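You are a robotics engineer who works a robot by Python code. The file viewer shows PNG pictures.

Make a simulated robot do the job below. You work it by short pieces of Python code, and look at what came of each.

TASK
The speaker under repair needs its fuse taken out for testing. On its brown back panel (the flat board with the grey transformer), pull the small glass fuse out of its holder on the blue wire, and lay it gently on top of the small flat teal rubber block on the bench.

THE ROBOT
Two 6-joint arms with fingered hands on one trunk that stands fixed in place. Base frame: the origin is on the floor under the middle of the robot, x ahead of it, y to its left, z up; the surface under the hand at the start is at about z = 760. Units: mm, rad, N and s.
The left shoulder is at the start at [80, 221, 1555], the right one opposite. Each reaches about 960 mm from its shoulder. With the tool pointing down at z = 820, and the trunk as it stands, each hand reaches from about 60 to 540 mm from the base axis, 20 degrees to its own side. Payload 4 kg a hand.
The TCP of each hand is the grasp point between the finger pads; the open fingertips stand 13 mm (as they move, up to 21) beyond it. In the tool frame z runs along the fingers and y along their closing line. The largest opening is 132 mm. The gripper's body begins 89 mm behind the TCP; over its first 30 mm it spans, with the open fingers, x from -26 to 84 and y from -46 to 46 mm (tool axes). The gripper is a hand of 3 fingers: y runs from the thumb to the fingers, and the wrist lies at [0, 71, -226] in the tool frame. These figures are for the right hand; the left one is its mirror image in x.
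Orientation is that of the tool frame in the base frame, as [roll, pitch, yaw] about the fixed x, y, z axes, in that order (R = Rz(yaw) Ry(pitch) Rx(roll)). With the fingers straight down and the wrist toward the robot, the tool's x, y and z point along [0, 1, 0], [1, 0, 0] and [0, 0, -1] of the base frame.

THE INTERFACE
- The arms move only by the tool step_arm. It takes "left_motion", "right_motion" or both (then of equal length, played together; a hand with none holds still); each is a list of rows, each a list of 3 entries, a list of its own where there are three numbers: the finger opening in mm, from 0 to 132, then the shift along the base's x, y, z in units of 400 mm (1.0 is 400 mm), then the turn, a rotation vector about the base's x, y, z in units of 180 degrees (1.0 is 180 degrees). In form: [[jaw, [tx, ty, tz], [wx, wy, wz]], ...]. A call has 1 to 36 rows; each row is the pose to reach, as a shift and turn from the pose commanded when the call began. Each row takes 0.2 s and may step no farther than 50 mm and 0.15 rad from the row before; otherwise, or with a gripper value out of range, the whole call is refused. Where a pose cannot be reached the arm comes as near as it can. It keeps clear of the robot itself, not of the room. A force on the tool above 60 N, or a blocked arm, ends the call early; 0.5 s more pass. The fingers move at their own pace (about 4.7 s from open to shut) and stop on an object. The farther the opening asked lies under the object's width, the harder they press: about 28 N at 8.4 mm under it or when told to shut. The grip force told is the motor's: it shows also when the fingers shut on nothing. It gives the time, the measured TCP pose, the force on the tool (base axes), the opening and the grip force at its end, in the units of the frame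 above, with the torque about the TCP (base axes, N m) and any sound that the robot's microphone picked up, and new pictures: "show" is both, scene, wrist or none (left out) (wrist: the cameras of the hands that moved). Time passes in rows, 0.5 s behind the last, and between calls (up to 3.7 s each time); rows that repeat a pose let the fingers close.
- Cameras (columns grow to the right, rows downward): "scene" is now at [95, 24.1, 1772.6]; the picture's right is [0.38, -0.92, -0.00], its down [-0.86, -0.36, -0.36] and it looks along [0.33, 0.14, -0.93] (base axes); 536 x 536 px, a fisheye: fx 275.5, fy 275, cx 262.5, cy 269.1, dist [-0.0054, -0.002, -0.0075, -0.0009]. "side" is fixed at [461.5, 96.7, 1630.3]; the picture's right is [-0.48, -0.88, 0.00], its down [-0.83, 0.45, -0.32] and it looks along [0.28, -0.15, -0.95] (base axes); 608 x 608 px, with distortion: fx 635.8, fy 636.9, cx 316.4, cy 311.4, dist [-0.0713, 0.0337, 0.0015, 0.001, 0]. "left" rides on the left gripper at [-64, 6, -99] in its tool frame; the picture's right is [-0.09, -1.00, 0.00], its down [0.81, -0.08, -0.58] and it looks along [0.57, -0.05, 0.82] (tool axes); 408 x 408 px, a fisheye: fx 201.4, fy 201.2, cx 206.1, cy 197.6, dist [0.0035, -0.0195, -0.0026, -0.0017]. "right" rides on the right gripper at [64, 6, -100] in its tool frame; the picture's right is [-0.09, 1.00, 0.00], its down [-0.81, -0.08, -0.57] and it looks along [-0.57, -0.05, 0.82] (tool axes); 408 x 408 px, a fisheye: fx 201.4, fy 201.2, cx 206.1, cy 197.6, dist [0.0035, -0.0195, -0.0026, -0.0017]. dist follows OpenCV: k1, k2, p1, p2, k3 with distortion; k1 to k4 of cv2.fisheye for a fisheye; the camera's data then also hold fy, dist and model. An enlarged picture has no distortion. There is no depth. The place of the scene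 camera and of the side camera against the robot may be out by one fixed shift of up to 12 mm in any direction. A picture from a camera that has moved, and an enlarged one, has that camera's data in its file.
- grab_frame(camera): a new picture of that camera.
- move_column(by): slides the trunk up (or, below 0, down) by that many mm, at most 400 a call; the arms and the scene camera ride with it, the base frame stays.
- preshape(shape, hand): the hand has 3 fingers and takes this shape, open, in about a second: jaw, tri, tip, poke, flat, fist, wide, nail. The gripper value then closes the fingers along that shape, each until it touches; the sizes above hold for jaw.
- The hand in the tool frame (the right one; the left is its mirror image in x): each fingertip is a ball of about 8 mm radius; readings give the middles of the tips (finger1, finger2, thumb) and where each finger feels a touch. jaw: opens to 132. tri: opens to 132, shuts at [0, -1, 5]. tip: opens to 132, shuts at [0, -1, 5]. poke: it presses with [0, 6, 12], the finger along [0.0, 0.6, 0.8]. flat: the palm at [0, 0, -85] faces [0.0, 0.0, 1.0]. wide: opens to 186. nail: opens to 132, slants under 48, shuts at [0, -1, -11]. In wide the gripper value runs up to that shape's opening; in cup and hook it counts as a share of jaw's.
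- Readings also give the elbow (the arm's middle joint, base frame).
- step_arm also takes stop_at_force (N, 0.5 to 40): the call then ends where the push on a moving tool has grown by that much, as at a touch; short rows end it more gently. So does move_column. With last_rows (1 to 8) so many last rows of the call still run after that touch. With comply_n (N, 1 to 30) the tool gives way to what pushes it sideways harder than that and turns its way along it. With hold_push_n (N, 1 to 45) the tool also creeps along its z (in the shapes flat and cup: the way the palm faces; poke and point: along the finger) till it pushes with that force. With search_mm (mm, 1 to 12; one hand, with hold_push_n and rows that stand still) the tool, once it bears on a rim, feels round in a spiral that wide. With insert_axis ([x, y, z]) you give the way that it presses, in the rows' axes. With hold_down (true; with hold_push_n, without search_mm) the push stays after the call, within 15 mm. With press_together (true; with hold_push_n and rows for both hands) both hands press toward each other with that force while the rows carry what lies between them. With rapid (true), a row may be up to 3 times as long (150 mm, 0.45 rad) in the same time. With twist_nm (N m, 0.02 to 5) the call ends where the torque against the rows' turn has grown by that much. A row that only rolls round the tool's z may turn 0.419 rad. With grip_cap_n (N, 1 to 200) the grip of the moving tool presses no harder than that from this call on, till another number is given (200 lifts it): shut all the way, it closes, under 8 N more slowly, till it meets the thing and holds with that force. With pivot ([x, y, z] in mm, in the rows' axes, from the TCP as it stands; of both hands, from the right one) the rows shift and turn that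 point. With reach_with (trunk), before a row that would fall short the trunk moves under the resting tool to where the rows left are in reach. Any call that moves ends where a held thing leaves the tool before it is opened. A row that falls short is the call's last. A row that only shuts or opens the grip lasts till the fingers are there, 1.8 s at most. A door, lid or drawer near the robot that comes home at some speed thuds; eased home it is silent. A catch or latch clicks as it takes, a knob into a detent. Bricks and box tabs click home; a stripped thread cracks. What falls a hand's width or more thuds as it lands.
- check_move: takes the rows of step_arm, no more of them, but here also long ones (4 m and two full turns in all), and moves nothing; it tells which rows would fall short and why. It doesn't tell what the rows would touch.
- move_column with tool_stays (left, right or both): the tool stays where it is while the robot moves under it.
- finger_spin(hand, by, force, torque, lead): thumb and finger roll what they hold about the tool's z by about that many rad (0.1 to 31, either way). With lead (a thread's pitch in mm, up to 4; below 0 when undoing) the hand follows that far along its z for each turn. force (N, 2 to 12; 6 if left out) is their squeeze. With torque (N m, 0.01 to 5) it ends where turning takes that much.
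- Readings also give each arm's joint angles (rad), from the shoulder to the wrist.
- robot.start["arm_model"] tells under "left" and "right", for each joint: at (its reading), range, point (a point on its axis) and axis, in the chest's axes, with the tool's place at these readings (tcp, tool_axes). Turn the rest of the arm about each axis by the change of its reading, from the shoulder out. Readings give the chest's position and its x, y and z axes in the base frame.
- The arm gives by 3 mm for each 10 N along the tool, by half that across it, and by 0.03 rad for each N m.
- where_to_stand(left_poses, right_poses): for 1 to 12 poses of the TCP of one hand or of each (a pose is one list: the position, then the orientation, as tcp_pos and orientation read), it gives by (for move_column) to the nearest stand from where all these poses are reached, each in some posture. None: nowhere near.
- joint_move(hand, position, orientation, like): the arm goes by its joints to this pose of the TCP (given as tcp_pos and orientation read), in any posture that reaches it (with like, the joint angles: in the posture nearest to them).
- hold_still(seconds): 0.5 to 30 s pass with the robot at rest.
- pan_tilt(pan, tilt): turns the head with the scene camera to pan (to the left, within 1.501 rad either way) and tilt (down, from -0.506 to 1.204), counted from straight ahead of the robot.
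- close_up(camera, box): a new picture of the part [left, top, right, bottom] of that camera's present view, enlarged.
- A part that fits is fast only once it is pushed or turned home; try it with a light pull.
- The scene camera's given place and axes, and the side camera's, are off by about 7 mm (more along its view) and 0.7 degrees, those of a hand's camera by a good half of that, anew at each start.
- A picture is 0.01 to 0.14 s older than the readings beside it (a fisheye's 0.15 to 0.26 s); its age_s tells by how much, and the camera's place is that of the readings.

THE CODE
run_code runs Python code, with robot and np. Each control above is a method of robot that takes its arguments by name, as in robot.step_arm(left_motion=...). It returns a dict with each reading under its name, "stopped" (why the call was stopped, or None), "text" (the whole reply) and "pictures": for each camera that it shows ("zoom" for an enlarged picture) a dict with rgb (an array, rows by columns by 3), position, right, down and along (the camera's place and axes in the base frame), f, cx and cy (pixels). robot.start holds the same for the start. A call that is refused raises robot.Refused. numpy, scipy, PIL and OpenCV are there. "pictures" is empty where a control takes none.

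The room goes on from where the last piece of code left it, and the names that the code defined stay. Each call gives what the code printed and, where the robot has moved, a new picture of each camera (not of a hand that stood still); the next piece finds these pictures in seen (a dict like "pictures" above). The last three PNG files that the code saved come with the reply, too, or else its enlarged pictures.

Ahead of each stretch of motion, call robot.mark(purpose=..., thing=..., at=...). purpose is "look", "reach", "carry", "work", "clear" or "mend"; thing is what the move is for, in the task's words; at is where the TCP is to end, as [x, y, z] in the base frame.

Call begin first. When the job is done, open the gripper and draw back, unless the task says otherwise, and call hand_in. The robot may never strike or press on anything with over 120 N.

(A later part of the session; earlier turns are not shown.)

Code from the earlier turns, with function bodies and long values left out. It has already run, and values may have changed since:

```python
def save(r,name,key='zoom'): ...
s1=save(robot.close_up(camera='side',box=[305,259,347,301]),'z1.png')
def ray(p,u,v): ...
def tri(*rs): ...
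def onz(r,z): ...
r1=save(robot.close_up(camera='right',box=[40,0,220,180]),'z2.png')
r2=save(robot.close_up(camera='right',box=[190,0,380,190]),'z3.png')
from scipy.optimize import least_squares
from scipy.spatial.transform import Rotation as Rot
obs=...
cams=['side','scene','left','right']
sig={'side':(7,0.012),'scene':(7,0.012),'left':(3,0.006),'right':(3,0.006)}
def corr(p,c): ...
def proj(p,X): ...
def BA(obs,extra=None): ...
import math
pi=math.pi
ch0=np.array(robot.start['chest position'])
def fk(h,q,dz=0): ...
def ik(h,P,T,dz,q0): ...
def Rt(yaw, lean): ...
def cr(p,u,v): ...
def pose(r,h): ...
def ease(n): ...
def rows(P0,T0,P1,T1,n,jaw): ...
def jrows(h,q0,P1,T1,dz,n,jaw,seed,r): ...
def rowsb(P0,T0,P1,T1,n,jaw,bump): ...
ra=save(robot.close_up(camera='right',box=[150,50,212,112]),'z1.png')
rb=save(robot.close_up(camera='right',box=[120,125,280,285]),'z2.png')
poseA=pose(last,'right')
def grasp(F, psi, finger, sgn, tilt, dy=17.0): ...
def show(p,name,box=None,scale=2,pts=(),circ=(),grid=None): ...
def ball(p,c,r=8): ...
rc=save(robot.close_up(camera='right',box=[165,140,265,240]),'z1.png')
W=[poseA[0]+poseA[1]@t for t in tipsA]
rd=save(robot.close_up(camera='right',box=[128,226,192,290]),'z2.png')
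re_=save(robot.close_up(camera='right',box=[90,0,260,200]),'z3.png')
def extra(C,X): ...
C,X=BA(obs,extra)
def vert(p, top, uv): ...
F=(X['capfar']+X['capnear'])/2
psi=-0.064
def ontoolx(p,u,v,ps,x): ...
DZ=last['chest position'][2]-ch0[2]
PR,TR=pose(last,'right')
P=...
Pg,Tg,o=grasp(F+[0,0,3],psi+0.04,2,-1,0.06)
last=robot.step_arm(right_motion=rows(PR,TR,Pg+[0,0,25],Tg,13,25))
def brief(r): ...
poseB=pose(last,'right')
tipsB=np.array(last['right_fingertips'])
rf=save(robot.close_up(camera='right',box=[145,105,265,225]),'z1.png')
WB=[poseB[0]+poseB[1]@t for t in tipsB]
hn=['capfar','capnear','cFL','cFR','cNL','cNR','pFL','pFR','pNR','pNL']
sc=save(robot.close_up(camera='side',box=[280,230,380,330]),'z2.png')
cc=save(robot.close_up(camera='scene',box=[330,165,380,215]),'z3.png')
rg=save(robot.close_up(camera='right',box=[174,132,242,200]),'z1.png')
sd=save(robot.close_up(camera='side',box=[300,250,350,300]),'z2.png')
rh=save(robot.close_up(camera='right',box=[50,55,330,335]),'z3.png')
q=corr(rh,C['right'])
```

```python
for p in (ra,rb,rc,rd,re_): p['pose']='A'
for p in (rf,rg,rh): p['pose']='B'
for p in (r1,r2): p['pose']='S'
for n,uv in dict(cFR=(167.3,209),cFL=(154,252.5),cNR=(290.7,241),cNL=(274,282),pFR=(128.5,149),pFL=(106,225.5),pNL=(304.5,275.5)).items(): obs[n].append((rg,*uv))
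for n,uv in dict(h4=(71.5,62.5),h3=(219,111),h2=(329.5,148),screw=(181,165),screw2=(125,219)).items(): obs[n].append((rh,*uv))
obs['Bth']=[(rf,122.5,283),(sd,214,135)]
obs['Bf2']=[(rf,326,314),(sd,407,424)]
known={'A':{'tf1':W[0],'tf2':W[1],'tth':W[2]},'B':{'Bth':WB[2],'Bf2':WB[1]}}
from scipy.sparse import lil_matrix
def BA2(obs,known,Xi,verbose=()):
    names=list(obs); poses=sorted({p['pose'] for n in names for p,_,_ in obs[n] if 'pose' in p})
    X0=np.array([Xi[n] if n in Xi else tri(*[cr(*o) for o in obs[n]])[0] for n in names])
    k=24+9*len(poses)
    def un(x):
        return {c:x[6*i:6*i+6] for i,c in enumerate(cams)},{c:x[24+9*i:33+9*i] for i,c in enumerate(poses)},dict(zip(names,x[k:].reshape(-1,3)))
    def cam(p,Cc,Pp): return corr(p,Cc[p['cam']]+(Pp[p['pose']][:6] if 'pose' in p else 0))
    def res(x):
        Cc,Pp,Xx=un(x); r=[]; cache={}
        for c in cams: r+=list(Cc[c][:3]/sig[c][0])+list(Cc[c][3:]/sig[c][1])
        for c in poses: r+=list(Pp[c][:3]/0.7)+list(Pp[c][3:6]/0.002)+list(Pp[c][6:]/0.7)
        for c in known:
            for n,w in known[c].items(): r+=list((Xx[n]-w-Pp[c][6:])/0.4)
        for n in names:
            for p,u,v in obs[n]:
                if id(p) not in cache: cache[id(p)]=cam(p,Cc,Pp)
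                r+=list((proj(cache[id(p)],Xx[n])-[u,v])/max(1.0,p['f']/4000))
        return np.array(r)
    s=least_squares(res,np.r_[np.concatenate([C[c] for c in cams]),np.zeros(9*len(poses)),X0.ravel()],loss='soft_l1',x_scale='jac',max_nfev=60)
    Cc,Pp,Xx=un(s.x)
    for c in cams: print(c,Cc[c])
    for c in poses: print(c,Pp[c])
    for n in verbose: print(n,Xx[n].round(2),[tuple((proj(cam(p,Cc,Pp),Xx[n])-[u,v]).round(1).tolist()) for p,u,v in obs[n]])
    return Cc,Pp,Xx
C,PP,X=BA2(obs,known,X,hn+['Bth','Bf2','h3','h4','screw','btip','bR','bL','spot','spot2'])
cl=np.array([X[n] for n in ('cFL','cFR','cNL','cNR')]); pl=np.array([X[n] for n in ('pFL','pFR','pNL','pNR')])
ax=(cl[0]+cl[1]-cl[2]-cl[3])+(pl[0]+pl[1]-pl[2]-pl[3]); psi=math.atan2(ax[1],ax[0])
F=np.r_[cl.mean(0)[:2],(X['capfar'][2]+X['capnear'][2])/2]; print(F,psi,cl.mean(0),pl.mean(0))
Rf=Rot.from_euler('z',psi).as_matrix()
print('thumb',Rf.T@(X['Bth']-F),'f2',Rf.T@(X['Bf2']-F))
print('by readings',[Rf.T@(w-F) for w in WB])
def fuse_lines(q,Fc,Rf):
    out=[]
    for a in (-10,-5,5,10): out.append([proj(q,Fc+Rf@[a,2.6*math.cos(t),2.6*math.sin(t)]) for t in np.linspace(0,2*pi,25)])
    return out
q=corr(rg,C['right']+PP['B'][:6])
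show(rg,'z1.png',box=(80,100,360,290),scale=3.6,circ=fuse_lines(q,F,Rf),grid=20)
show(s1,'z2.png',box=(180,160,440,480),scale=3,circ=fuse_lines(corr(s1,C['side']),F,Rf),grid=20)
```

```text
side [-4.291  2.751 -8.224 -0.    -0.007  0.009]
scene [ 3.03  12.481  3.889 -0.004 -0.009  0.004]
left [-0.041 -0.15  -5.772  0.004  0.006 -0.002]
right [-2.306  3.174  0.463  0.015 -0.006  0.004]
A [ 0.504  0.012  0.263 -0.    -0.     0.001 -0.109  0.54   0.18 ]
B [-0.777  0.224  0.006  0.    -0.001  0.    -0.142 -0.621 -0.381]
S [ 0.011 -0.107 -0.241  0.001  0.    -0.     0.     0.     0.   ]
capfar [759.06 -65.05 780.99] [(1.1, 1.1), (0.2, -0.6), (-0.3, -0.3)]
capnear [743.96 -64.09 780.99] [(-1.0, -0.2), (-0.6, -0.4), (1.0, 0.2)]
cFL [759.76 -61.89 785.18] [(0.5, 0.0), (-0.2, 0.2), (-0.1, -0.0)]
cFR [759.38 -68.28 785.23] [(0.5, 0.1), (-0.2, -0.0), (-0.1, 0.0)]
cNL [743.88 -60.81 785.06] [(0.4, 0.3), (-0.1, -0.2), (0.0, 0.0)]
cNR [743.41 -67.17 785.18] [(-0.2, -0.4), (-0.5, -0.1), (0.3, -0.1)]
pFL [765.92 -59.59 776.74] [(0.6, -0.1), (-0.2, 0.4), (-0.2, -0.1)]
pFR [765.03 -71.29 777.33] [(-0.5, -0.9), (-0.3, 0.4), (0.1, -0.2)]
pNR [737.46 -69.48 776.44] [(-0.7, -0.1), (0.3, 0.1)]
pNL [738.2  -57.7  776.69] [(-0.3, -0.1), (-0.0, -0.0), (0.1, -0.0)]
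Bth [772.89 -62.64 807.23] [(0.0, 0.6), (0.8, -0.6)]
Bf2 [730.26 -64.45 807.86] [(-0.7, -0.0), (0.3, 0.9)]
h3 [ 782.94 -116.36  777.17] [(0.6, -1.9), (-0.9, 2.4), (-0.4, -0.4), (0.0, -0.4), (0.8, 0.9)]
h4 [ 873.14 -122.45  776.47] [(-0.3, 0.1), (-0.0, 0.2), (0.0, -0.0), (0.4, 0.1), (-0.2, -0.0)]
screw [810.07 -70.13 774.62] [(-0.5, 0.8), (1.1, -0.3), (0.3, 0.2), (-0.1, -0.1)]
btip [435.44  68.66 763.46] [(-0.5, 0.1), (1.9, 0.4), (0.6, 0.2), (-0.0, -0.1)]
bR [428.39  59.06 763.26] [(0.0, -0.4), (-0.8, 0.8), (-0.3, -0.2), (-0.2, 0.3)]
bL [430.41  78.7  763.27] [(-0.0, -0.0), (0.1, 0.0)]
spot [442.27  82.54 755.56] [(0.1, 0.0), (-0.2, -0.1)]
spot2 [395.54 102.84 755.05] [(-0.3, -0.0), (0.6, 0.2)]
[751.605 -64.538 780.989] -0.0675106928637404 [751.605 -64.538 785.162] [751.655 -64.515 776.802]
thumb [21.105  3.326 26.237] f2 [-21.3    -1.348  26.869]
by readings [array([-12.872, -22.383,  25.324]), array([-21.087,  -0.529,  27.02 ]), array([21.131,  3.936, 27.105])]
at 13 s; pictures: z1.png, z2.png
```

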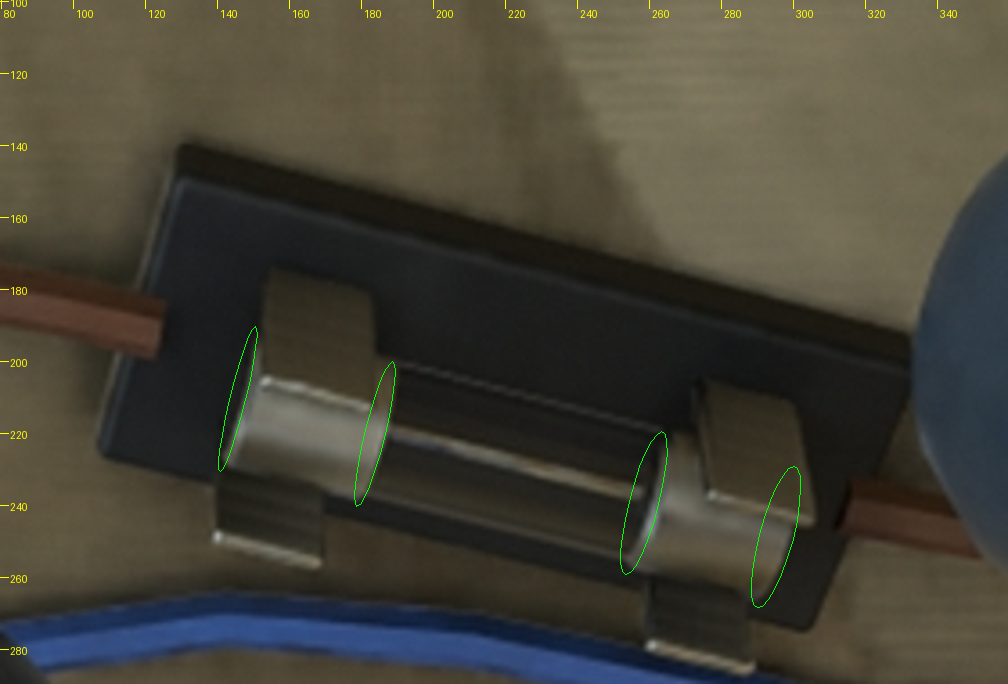

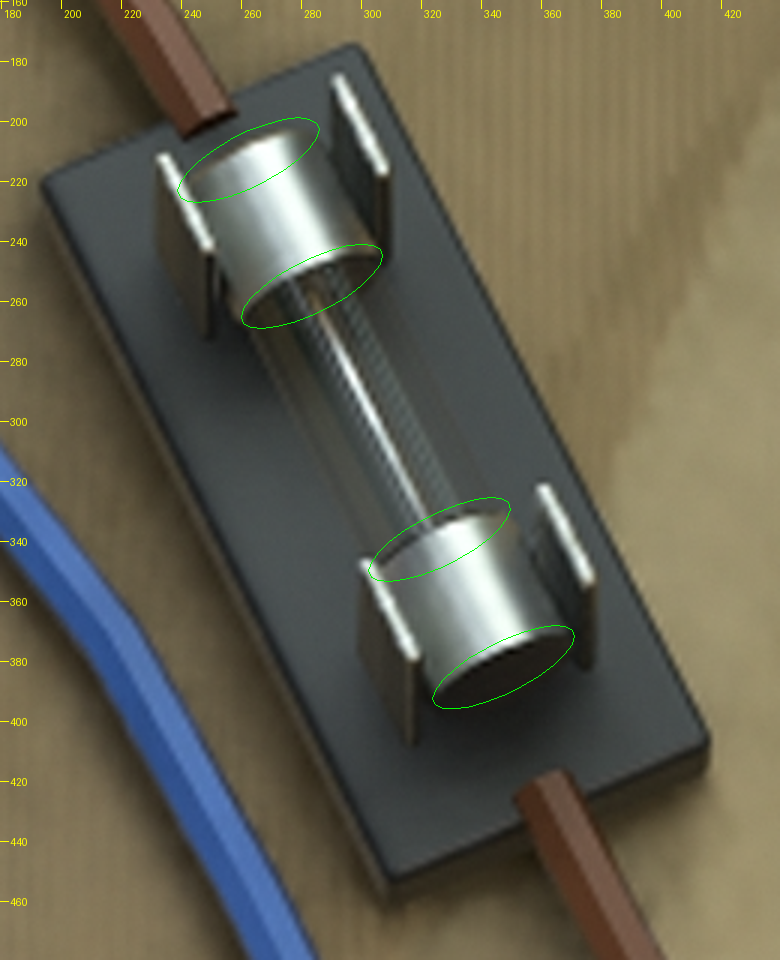

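```python
F[2]=780.8
mid=(X['Bth']+X['Bf2'])/2
dR=Rot.from_rotvec([0,0,-0.025])*Rot.from_rotvec(Rf[:,0]*-0.02)
d=(F+[0,0,3.3]-mid)
arm=poseB[1]@np.array([6,0.5,-4.6])  # pinch centre -> TCP
d=d+dR.apply(arm)-arm
print(d,ik('right',poseB[0]+d,dR.as_matrix()@poseB[1],DZ,last['right_joint angles']),ik('right',poseB[0],poseB[1],DZ,last['right_joint angles']))
fr=[0.2,0.4,0.58,0.73,0.84,0.91,0.96,1.0]; fl=[0.3,0.6,0.85,1,1,1,1,1]
m=[[25.0,[d[0]*l/400,d[1]*l/400,d[2]*s/400],(dR.as_rotvec()*l/pi).tolist()] for s,l in zip(fr,fl)]
robot.mark(purpose='reach',thing='small glass fuse',at=(poseB[0]+d).round(1).tolist())
last=robot.step_arm(right_motion=m,stop_at_force=4)
brief(last)
def look(tag,sbox=[300,252,350,302]):
    ps=pose(last,'right'); tp=np.array(last['right_fingertips']); Wk=[ps[0]+ps[1]@t for t in tp]
    a=save(robot.close_up(camera='right',box=[160,140,260,240]),'z1.png'); a['cam']='right'; a['pose']=tag
    q=corr(a,C['right']); show(a,'z1.png',scale=2.5,circ=[ball(q,w) for w in Wk],grid=20)
    b=save(robot.close_up(camera='side',box=sbox),'z2.png'); b['cam']='side'
    q=corr(b,C['side']); show(b,'z2.png',scale=1.7,circ=[ball(q,w) for w in Wk],grid=20)
    return a,b,Wk,ps
ri,se,WC,poseC=look('C')
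print('by readings',[Rf.T@(w-F) for w in WC])
cd=save(robot.close_up(camera='scene',box=[330,165,380,215]),'z3.png')
```

```text
[ -0.115  -0.944 -23.323] (array([-0.196,  0.757,  0.   ,  0.733,  0.135, -0.81 ,  3.002]), np.float64(0.2687178553683786)) (array([-0.188,  0.738,  0.   ,  0.834,  0.17 , -0.891,  2.975]), np.float64(4.734782526441386e-13))
stopped: stopped in row 8 (right hand): the force on the tool changed by as much as was asked; the commanded pose now lies on the row's line, as far along as the tool got
time: 15.3
right_tcp_pos: [752.7, -71.4, 793.0]
right_orientation: [3.13, 0.043, -1.28]
right_contact_force: [-1.4, -0.4, 0.7]
right_ft_torque: [-0.01, -0.04, 0.02]
right_opening: 23.9
right_grasp_force: 0.2
right_shape: tip
right_fingertips: [[11.4, 20.2, 5.3], [-12.0, 19.6, 5.1], [-0.3, -21.2, 4.2]]
right_touch: [-, -, [0.1, -23.2, 15.5]]
right_joint angles: [-0.195, 0.738, 0.0, 0.787, 0.124, -0.845, 3.011]
right_elbow: [353.7, -167.5, 1075.9]
right joints allow a turn about the tool's z of: [0.0, -0.698]
chest position: [3.2, 0.3, 1326.8]
stopped in row 8 (right hand): the force on the tool changed by as much as was asked; the commanded pose now lies on the row's line, as far along as the tool got
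by readings [array([-13.501, -24.34 ,   6.649]), array([-21.132,  -2.243,   7.848]), array([21.19 ,  1.104,  7.772])]
at 15 s; pictures: scene, right, side, z1.png, z2.png, z3.png
```

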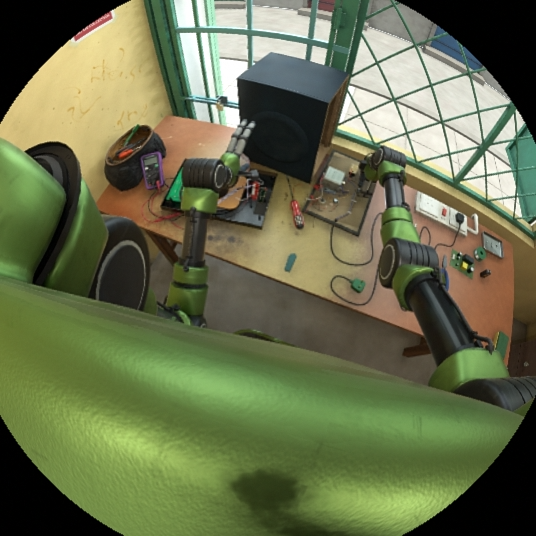

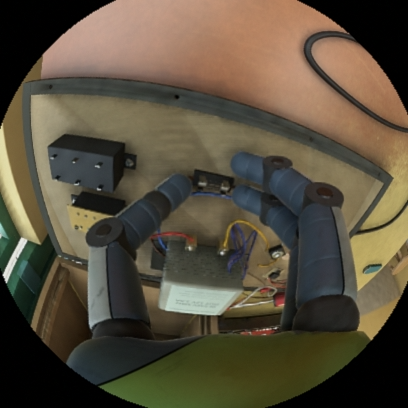

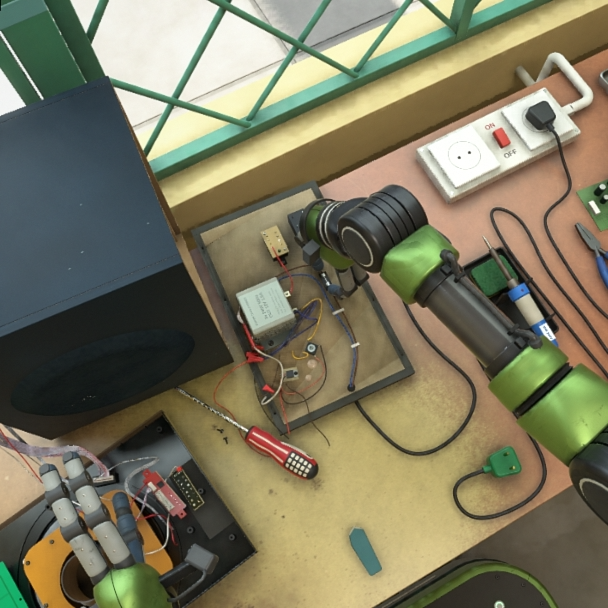

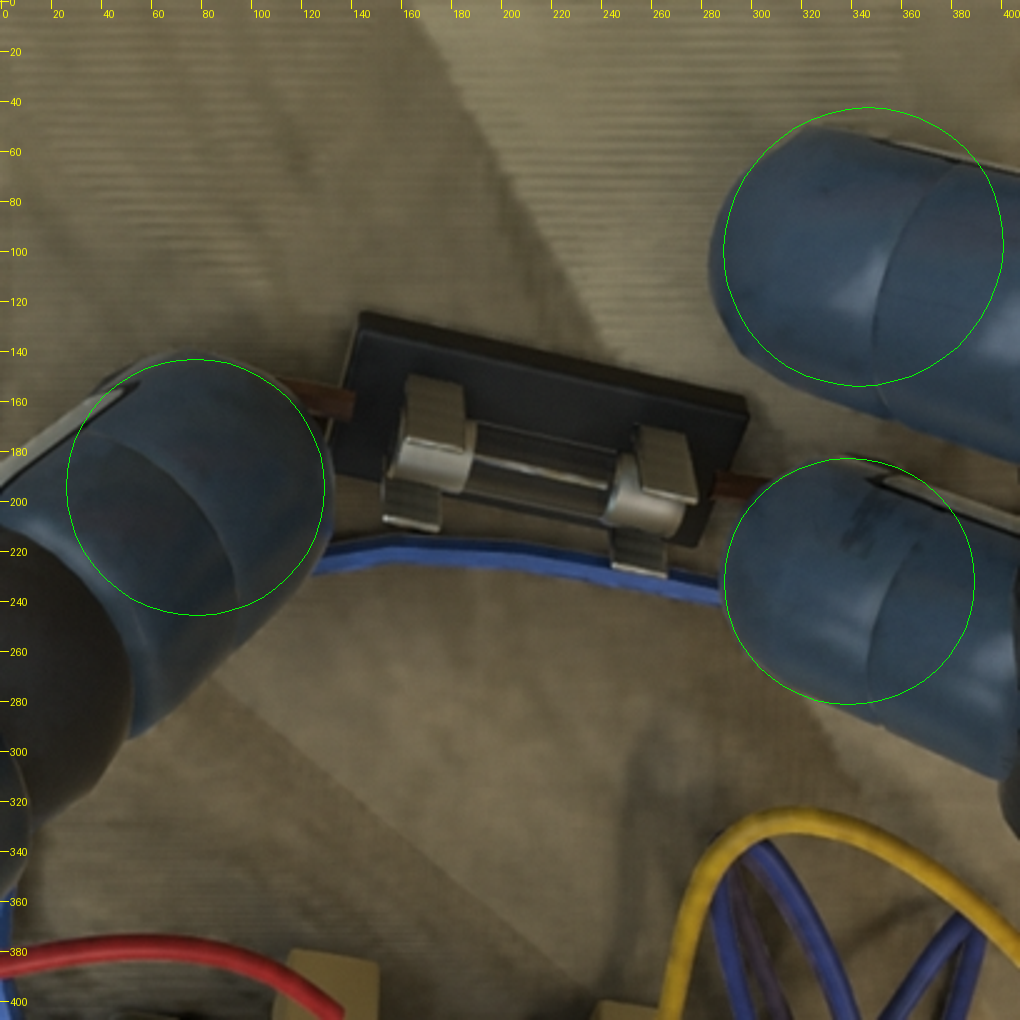

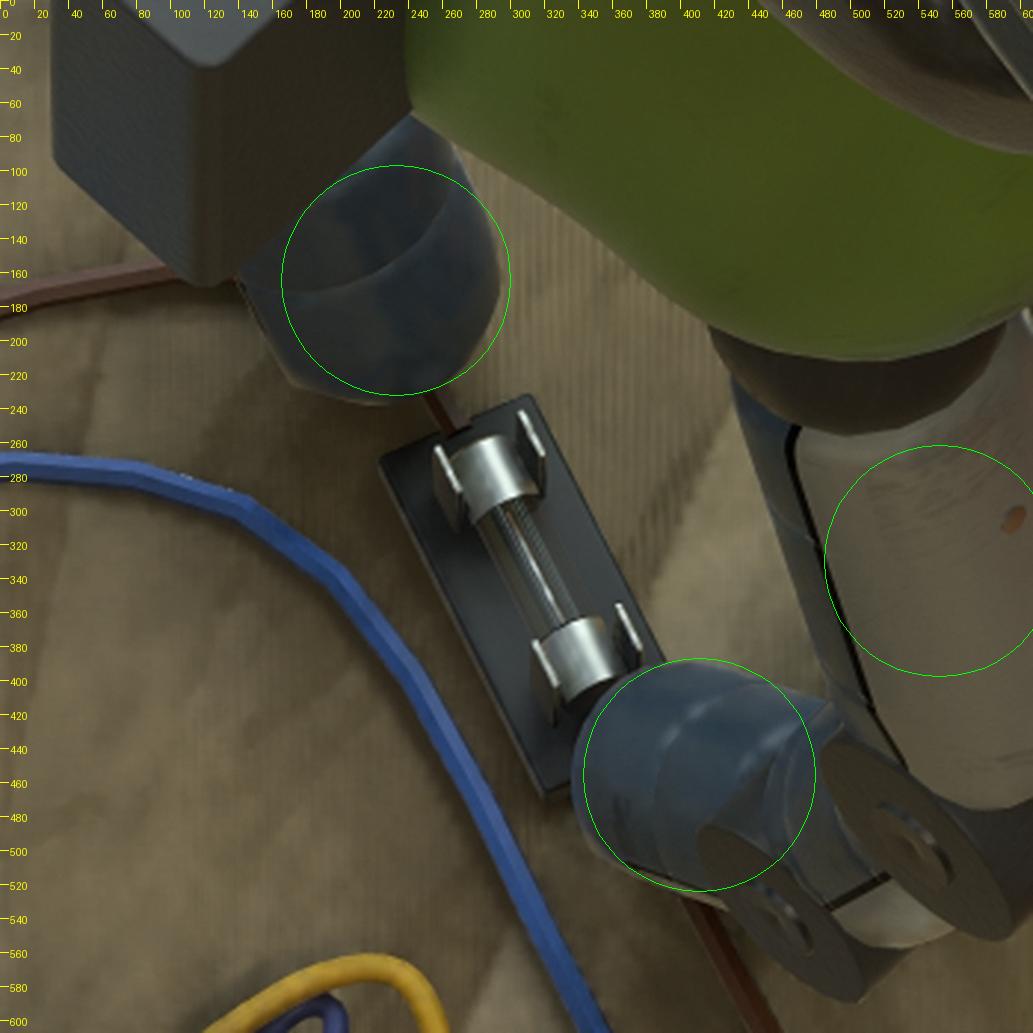

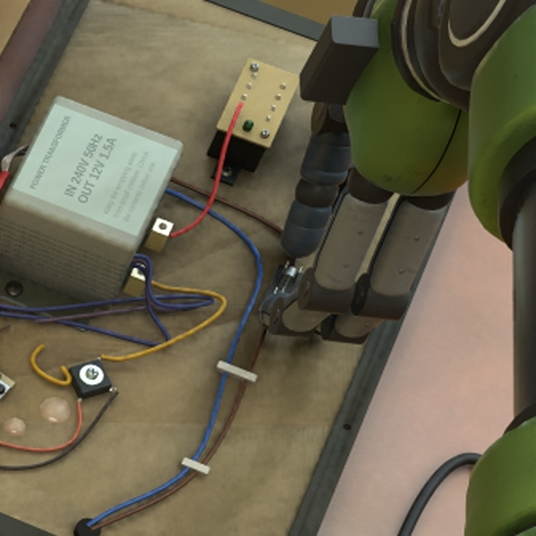

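```python
def pnp(p,pts):
    def f(c):
        q=corr(p,C['right']+c); return np.r_[c[:3]/0.7,c[3:]/0.002,np.concatenate([proj(q,X[n])-uv for n,uv in pts.items()])/0.7]
    s=least_squares(f,np.zeros(6)); print('pnp',s.x,np.abs(s.fun[6:]).max()); return C['right']+s.x
cC=pnp(ri,dict(cFR=(172.5,178),cFL=(164,209.5),cNR=(266.5,197.5),cNL=(255,228),pFR=(143,131),pNR=(299.5,166),pNL=(278,218.5)))
qs=corr(se,C['side']); qr=corr(ri,cC)
print([proj(qs,X[n]).round(1) for n in ('pFL','pFR','pNL')])
th,e1=tri(ray(qr,82.5,190),ray(qs,223,169)); f2,e2=tri(ray(qr,338,231),ray(qs,404,456))
print('thumb',Rf.T@(th-F),e1,'f2',Rf.T@(f2-F),e2)
print('touch',Rf.T@(poseC[0]+poseC[1]@[0.1,-23.2,15.5]-F))
# the brown wire beyond both ends of the holder
qg=corr(rg,C['right']+PP['B'][:6]); qf=corr(rf,C['right']+PP['B'][:6]); qa=corr(ra,C['right']+PP['A'][:6])
print('wire end far',Rf.T@(tri(ray(qg,124,191),cr(s1,249,200),ray(qa,210.5,184))[0]-F))
print('wire end near',Rf.T@(tri(ray(qg,315,239),cr(s1,359,421),ray(qa,228.5,297.5))[0]-F))
def curve(q1,pts,q2,poly):
    poly=np.array(poly,float); dense=np.concatenate([np.linspace(a,b,30) for a,b in zip(poly[:-1],poly[1:])])
    for uv in pts:
        best=min((tri(ray(q1,*uv),ray(q2,*w)) for w in dense),key=lambda t:t[1][0]); print('  ',(Rf.T@(best[0]-F)).round(1),round(best[1][0],2))
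curve(qf,[(160,207),(145,204.5),(130,203.5),(112,205),(95,212)],corr(s1,C['side']),[(249,200),(225,165),(203,138),(182,116),(155,98),(128,88),(90,85),(50,86)])
rj=save(robot.close_up(camera='right',box=[100,130,220,250]),'z1.png'); rj['cam']='right'; show(rj,'z1.png',scale=2.2,grid=20)
la=save(robot.close_up(camera='left',box=[60,135,130,205]),'z2.png')
lb=save(robot.close_up(camera='side',box=[25,440,105,520]),'z3.png')
```

```text
pnp [-0.808  0.164 -0.783 -0.    -0.001 -0.001] 2.4369120977498175
[array([222.3, 269. ]), array([311.4, 229.3]), array([320.7, 466. ])]
thumb [21.759  1.96   5.759] [0.162112392865799, 0.16211239286596685] f2 [-20.572  -1.609   7.119] [0.0387918283401761, 0.038791828339970566]
touch [22.909  1.841 -3.558]
wire end far [13.027 -0.005 -3.26 ]
wire end near [-13.066  -0.061  -3.616]
   [15.8  0.2 -3.8] 0.0
   [19.4  0.8 -4.1] 0.01
   [22.8  1.6 -4.3] 0.02
   [26.9  3.3 -4.5] 0.01
   [30.5  6.6 -4.9] 0.02
at 15 s; pictures: z1.png, z2.png, z3.png
```

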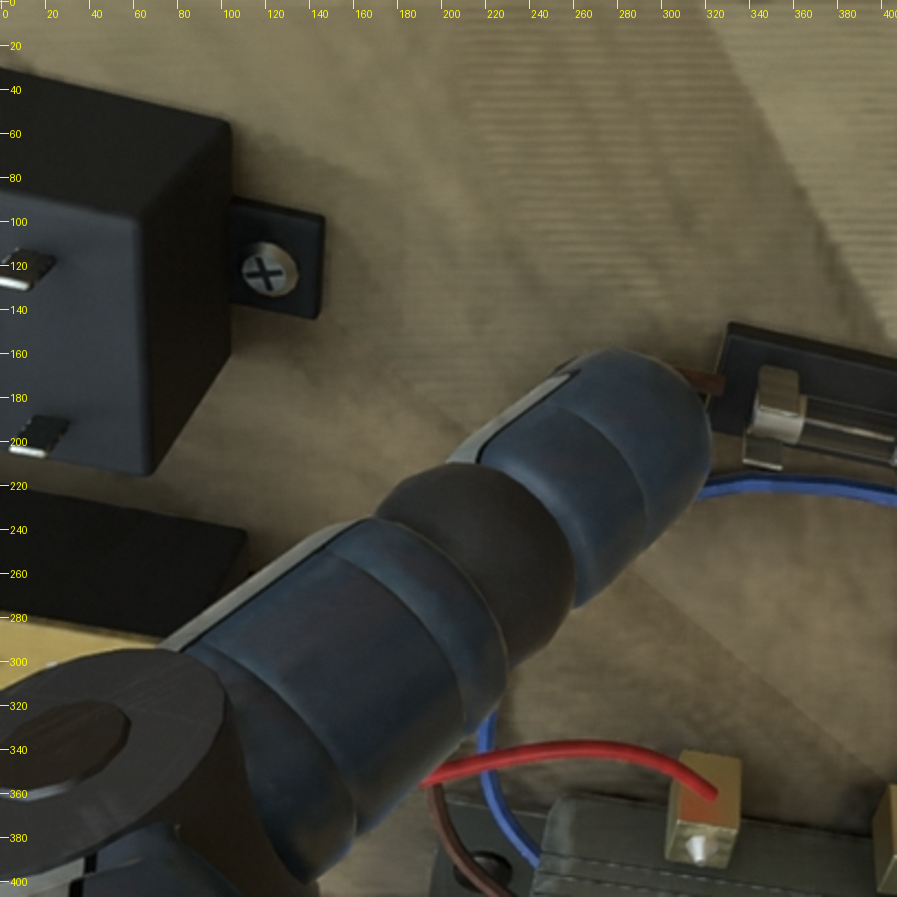

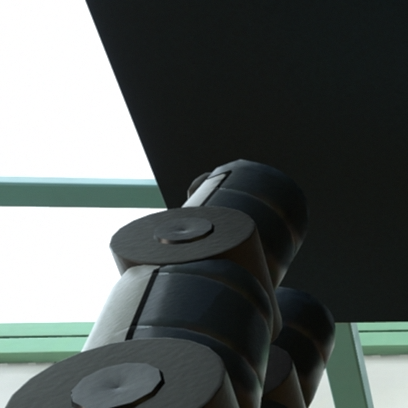

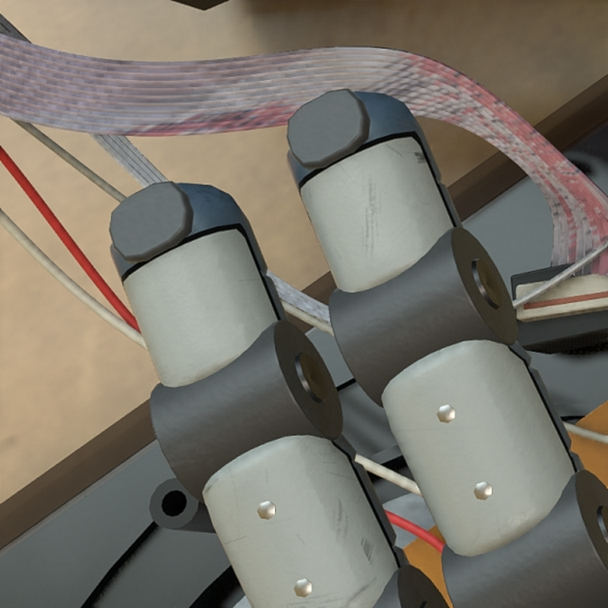

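```python
PR,TR=pose(last,'right')
P1=np.array([750,-70,855.]); T1=Rt(-0.42,0.0)
print(ik('right',P1,T1,DZ,last['right_joint angles']))
for dz in (-350,-370,-380): print(dz,ik('right',np.array([751.6,-66,778]),Rt(psi,0),dz,[-0.13,0.8,0,0.8,0.7,-1.5,1.8]),ik('right',np.array([405,70,765]),Rt(0,0),dz,[-0.6,0.2,0,2,0.6,-1.7,2.4]))
n=10; w=Rot.from_matrix(T1@TR.T).as_rotvec(); e=ease(n)
m=[[25.0,((P1-PR)*s/400).tolist(),(w*(0.25*s+0.75*s**2.2)/pi).tolist()] for s in e]
print(np.diff([0]+[np.linalg.norm(x[2])*pi for x in m]).max())
t=robot.check_move(right_motion=m)['text']; print(t)
if t.startswith('every row'):
    robot.mark(purpose='mend',thing='small glass fuse',at=P1.tolist())
    last=robot.step_arm(right_motion=m); brief(last)
    if not last['stopped']:
        last=robot.preshape(shape='nail',hand='right'); brief(last)
```

```text
(array([-0.135,  0.84 ,  0.   ,  0.771,  0.612, -1.258,  2.038]), np.float64(4.0447805969859433e-13))
-350 (array([-0.126,  0.962,  0.   ,  0.668,  0.685, -1.492,  1.758]), np.float64(3.5548290034024076e-13)) (array([-0.595,  0.127,  0.   ,  2.015,  0.565, -1.682,  2.365]), np.float64(6.954794530163987e-12))
-370 (array([-0.126,  0.96 ,  0.   ,  0.73 ,  0.683, -1.539,  1.796]), np.float64(3.9979573647485143e-13)) (array([-0.595,  0.153,  0.   ,  2.047,  0.569, -1.731,  2.397]), np.float64(9.876208179856296e-11))
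-380 (array([-0.126,  0.961,  0.   ,  0.757,  0.683, -1.561,  1.813]), np.float64(4.302018036302709e-13)) (array([-0.595,  0.167,  0.   ,  2.063,  0.572, -1.756,  2.413]), np.float64(3.4400428235652845e-13))
0.137052574076599
every row is in reach
right fingertips at the last pose, as now bent (base frame): [[752.0, -94.0, 851.0], [730.0, -84.0, 851.0], [757.0, -51.0, 852.0]]
stopped: None
time: 18.6
right_tcp_pos: [748.5, -70.8, 854.8]
right_orientation: [-3.139, 0.0, -0.417]
right_contact_force: [0.8, 0.4, 1.1]
right_ft_torque: [-0.01, -0.06, 0.01]
right_opening: 23.2
right_grasp_force: 0.1
right_shape: tip
right_fingertips: [[11.4, 20.2, 5.3], [-12.0, 19.6, 5.1], [-0.2, -20.5, 6.0]]
right_joint angles: [-0.131, 0.813, 0.0, 0.826, 0.611, -1.281, 2.049]
right_elbow: [376.2, -182.5, 1094.8]
right joints allow a turn about the tool's z of: [0.698, -0.524]
chest position: [3.6, 0.1, 1326.9]
stopped: None
time: 19.5
right_tcp_pos: [748.4, -70.8, 854.8]
right_orientation: [-3.139, 0.0, -0.417]
right_contact_force: [-0.4, -0.3, -0.1]
right_ft_torque: [-0.02, -0.02, -0.01]
right_opening: 131.0
right_grasp_force: 0.0
right_shape: nail
right_fingertips: [[11.7, 71.5, 5.9], [-11.6, 72.4, 6.6], [-0.3, -72.8, 4.9]]
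right_joint angles: [-0.131, 0.813, 0.0, 0.826, 0.611, -1.281, 2.049]
right_elbow: [376.2, -182.5, 1094.8]
chest position: [3.6, 0.1, 1326.9]
at 19 s; pictures: scene, right, side
```

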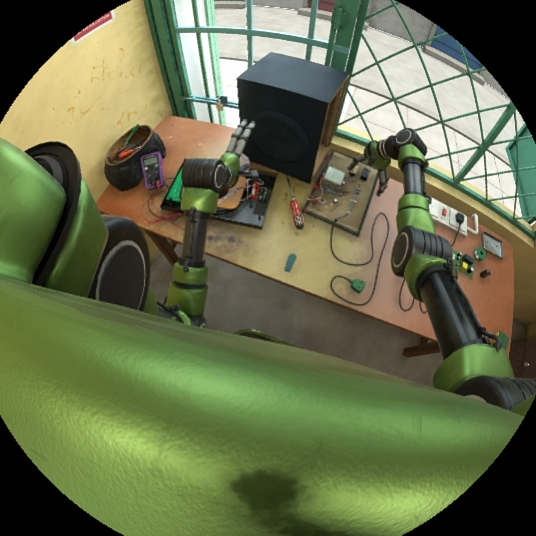

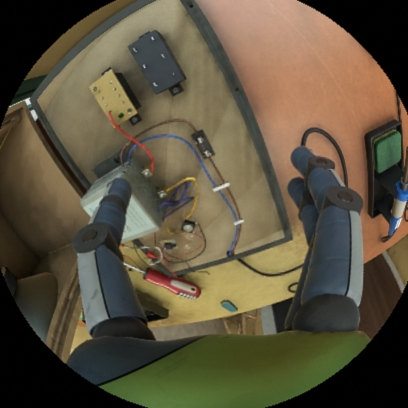

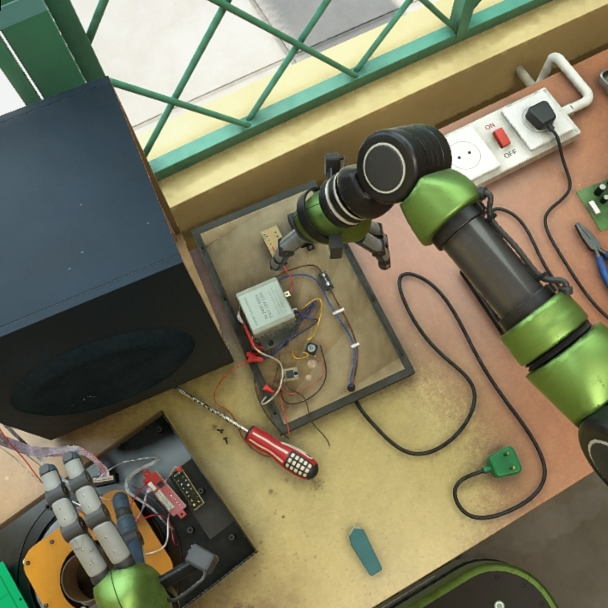

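```python
robot.mark(purpose='reach',thing='small glass fuse',at=[751.6,-65.5,778])
last=robot.move_column(by=-130,tool_stays='both'); print(last['text'])
DZ=last['chest position'][2]-ch0[2]
PR,TR=pose(last,'right')
P1=np.array([751.6,-65.5,802.]); T1=Rt(psi,0.0)
n=22; w=Rot.from_matrix(T1@TR.T).as_rotvec(); d=P1-PR
m=[[14.0,[d[0]*s/400,d[1]*s/400,d[2]*s**1.6/400],(w*s/pi).tolist()] for s in ease(n)]
t=robot.check_move(right_motion=m)['text']; print(t)
if t.startswith('every row') and not last['stopped']:
    last=robot.step_arm(right_motion=m); brief(last)
    poseD=pose(last,'right'); tipsD=np.array(last['right_fingertips']); WD=[poseD[0]+poseD[1]@t for t in tipsD]
    rk=save(robot.close_up(camera='right',box=[150,130,270,250]),'z1.png'); rk['cam']='right'; rk['pose']='D'
    show(rk,'z1.png',scale=2.5,circ=[ball(corr(rk,C['right']),w) for w in WD],grid=20)
    sf=save(robot.close_up(camera='side',box=[295,240,360,305]),'z2.png'); sf['cam']='side'
    show(sf,'z2.png',scale=1.7,circ=[ball(corr(sf,C['side']),w) for w in WD],grid=20)
    ce=save(robot.close_up(camera='scene',box=[340,135,400,195]),'z3.png'); ce['cam']='scene'
```

```text
time: 22.1
left_tcp_pos: [597.8, 287.5, 981.7]
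left_orientation: [1.74, 0.001, 1.567]
left_contact_force: [-0.1, -0.3, -0.5]
left_ft_torque: [0.03, 0.01, 0.0]
left_opening: 131.8
left_grasp_force: 0.1
left_shape: jaw
left_fingertips: [[-12.2, 73.0, 4.6], [11.7, 74.1, 5.1], [0.0, -75.7, 4.5]]
left_joint angles: [0.216, 0.133, 0.0, 2.41, 0.147, -1.845, -0.127]
left_elbow: [166.0, 242.1, 831.0]
right_tcp_pos: [748.5, -71.1, 855.1]
right_orientation: [-3.139, -0.002, -0.417]
right_contact_force: [0.3, -0.5, -0.5]
right_ft_torque: [-0.02, 0.0, -0.03]
right_opening: 131.8
right_grasp_force: 0.1
right_shape: nail
right_fingertips: [[12.7, 73.9, 5.1], [-12.4, 73.3, 4.8], [0.4, -74.9, 4.1]]
right_joint angles: [-0.133, 0.874, 0.0, 1.098, 0.581, -1.555, 2.238]
right_elbow: [387.4, -177.8, 984.8]
trunk travel left (down, up): [-450.0, 390.0]
chest position: [4.0, 1.7, 1197.1]
chest axes: [[1.0, 0.0, -0.0031], [0.0, 1.0, -0.0005], [0.0031, 0.0005, 1.0]]
head pan, tilt: [0.391, 1.201]
every row is in reach
right fingertips at the last pose, as now bent (base frame): [[758.0, -140.0, 798.0], [735.0, -138.0, 798.0], [757.0, 10.0, 798.0]]
stopped: None
time: 26.8
right_tcp_pos: [752.4, -64.8, 803.0]
right_orientation: [3.137, 0.007, -0.068]
right_contact_force: [-0.2, -0.3, 0.1]
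right_ft_torque: [-0.04, 0.04, -0.01]
right_opening: 14.8
right_grasp_force: 0.1
right_shape: nail
right_fingertips: [[12.1, 15.1, -10.2], [-12.0, 15.4, -10.3], [-0.3, -16.2, -12.2]]
right_joint angles: [-0.127, 0.955, 0.0, 0.785, 0.677, -1.581, 1.831]
right_elbow: [400.9, -180.4, 1010.2]
right joints allow a turn about the tool's z of: [1.047, -0.349]
chest position: [4.0, 1.6, 1197.2]
at 27 s; pictures: scene, right, side, z1.png, z2.png, z3.png
```

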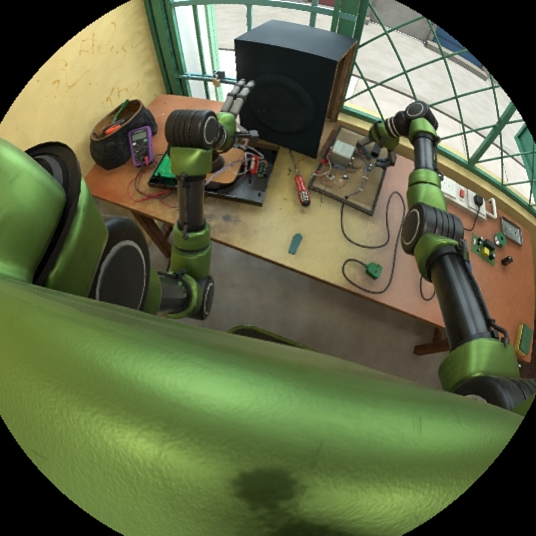

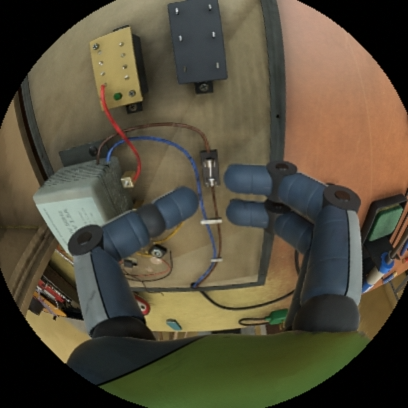

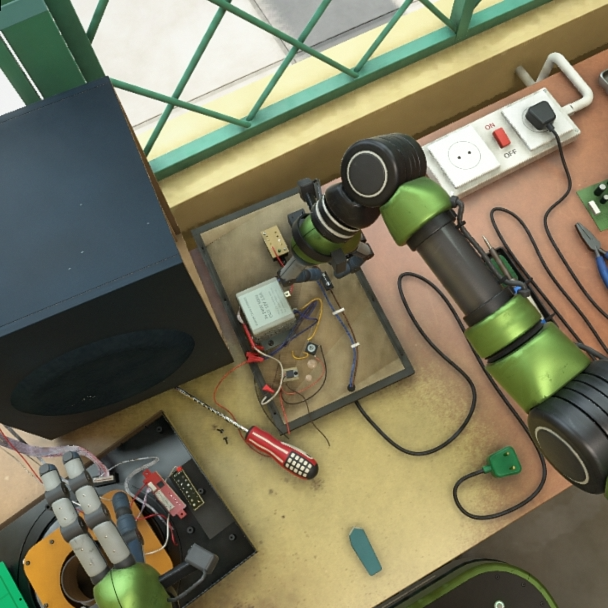

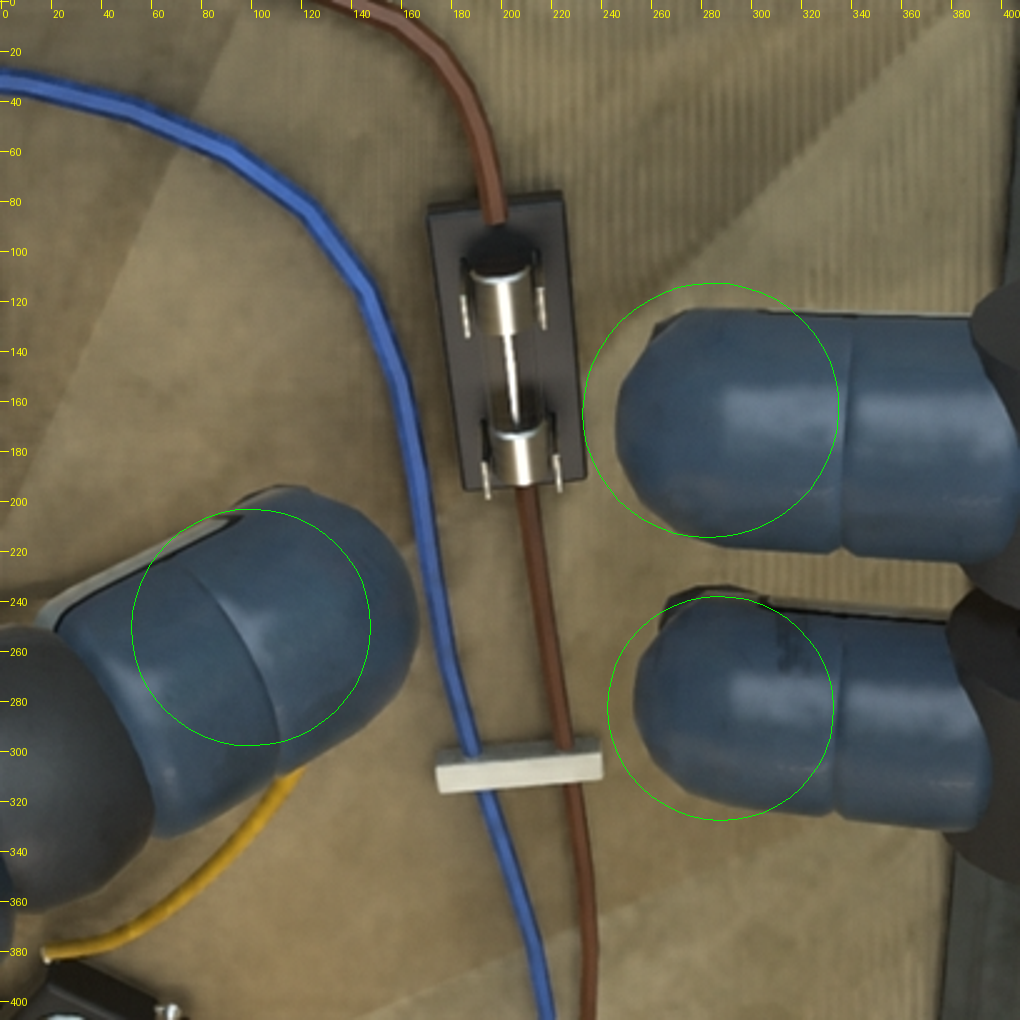

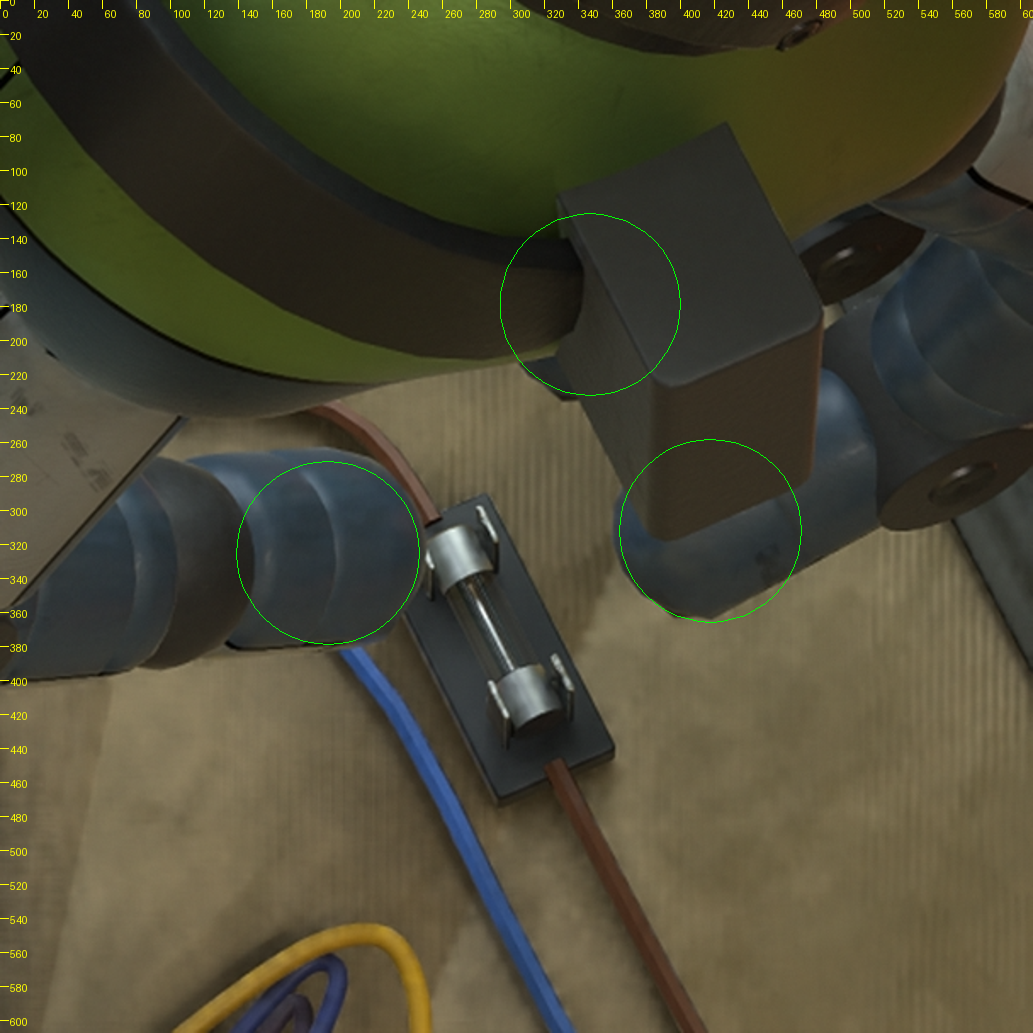

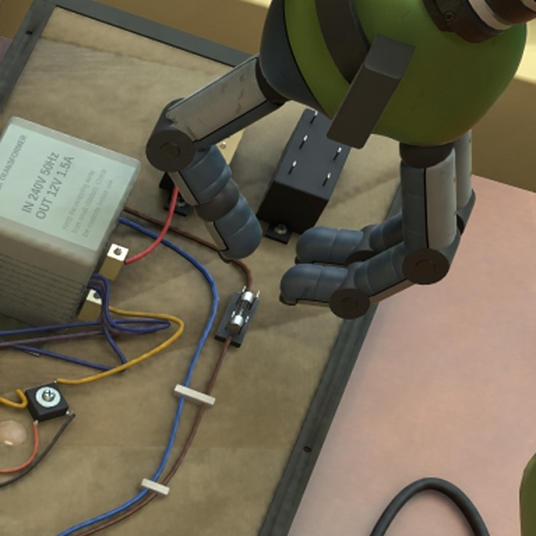

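```python
print({k:(v if k!='rgb' else v.shape) for k,v in ce.items()})
def avg(cam,box,n=6):
    ps=[robot.close_up(camera=cam,box=box)['pictures']['zoom'] for _ in range(n)]
    p=dict(ps[0]); p['rgb']=np.mean([np.array(q['rgb'],float) for q in ps],0); p['cam']=cam; return p
def gam(p,g=0.6):
    q=dict(p); q['rgb']=255*(np.array(p['rgb'],float)/255)**g; return q
ce=avg('scene',[340,135,400,195])
show(gam(ce),'z1.png',box=(185,180,385,360),scale=5.5,grid=10)
rl=avg('right',[120,100,320,300]); rl['pose']='D'
show(gam(rl),'z2.png',scale=2.6,grid=20)
lg_=robot.grab_frame(camera='left')['pictures']['left']
sl=avg('side',[38,448,88,498]); show(gam(sl,0.8),'z3.png',scale=1.7,grid=20); print(sl['f'],sl['cx'],sl['cy'])
```

```text
{'position': array([  92.8,   24.8, 1415.3]), 'right': array([ 0.382, -0.924, -0.001]), 'down': array([-0.863, -0.356, -0.359]), 'along': array([ 0.332,  0.138, -0.933]), 'f': 1749.6, 'cx': -519.5, 'cy': 1032.0, 'age_s': 0.181, 'rgb': (536, 536, 3), 'cam': 'scene'}
7389.1 3295.5 -1597.0
at 27 s; pictures: z1.png, z2.png, z3.png
```

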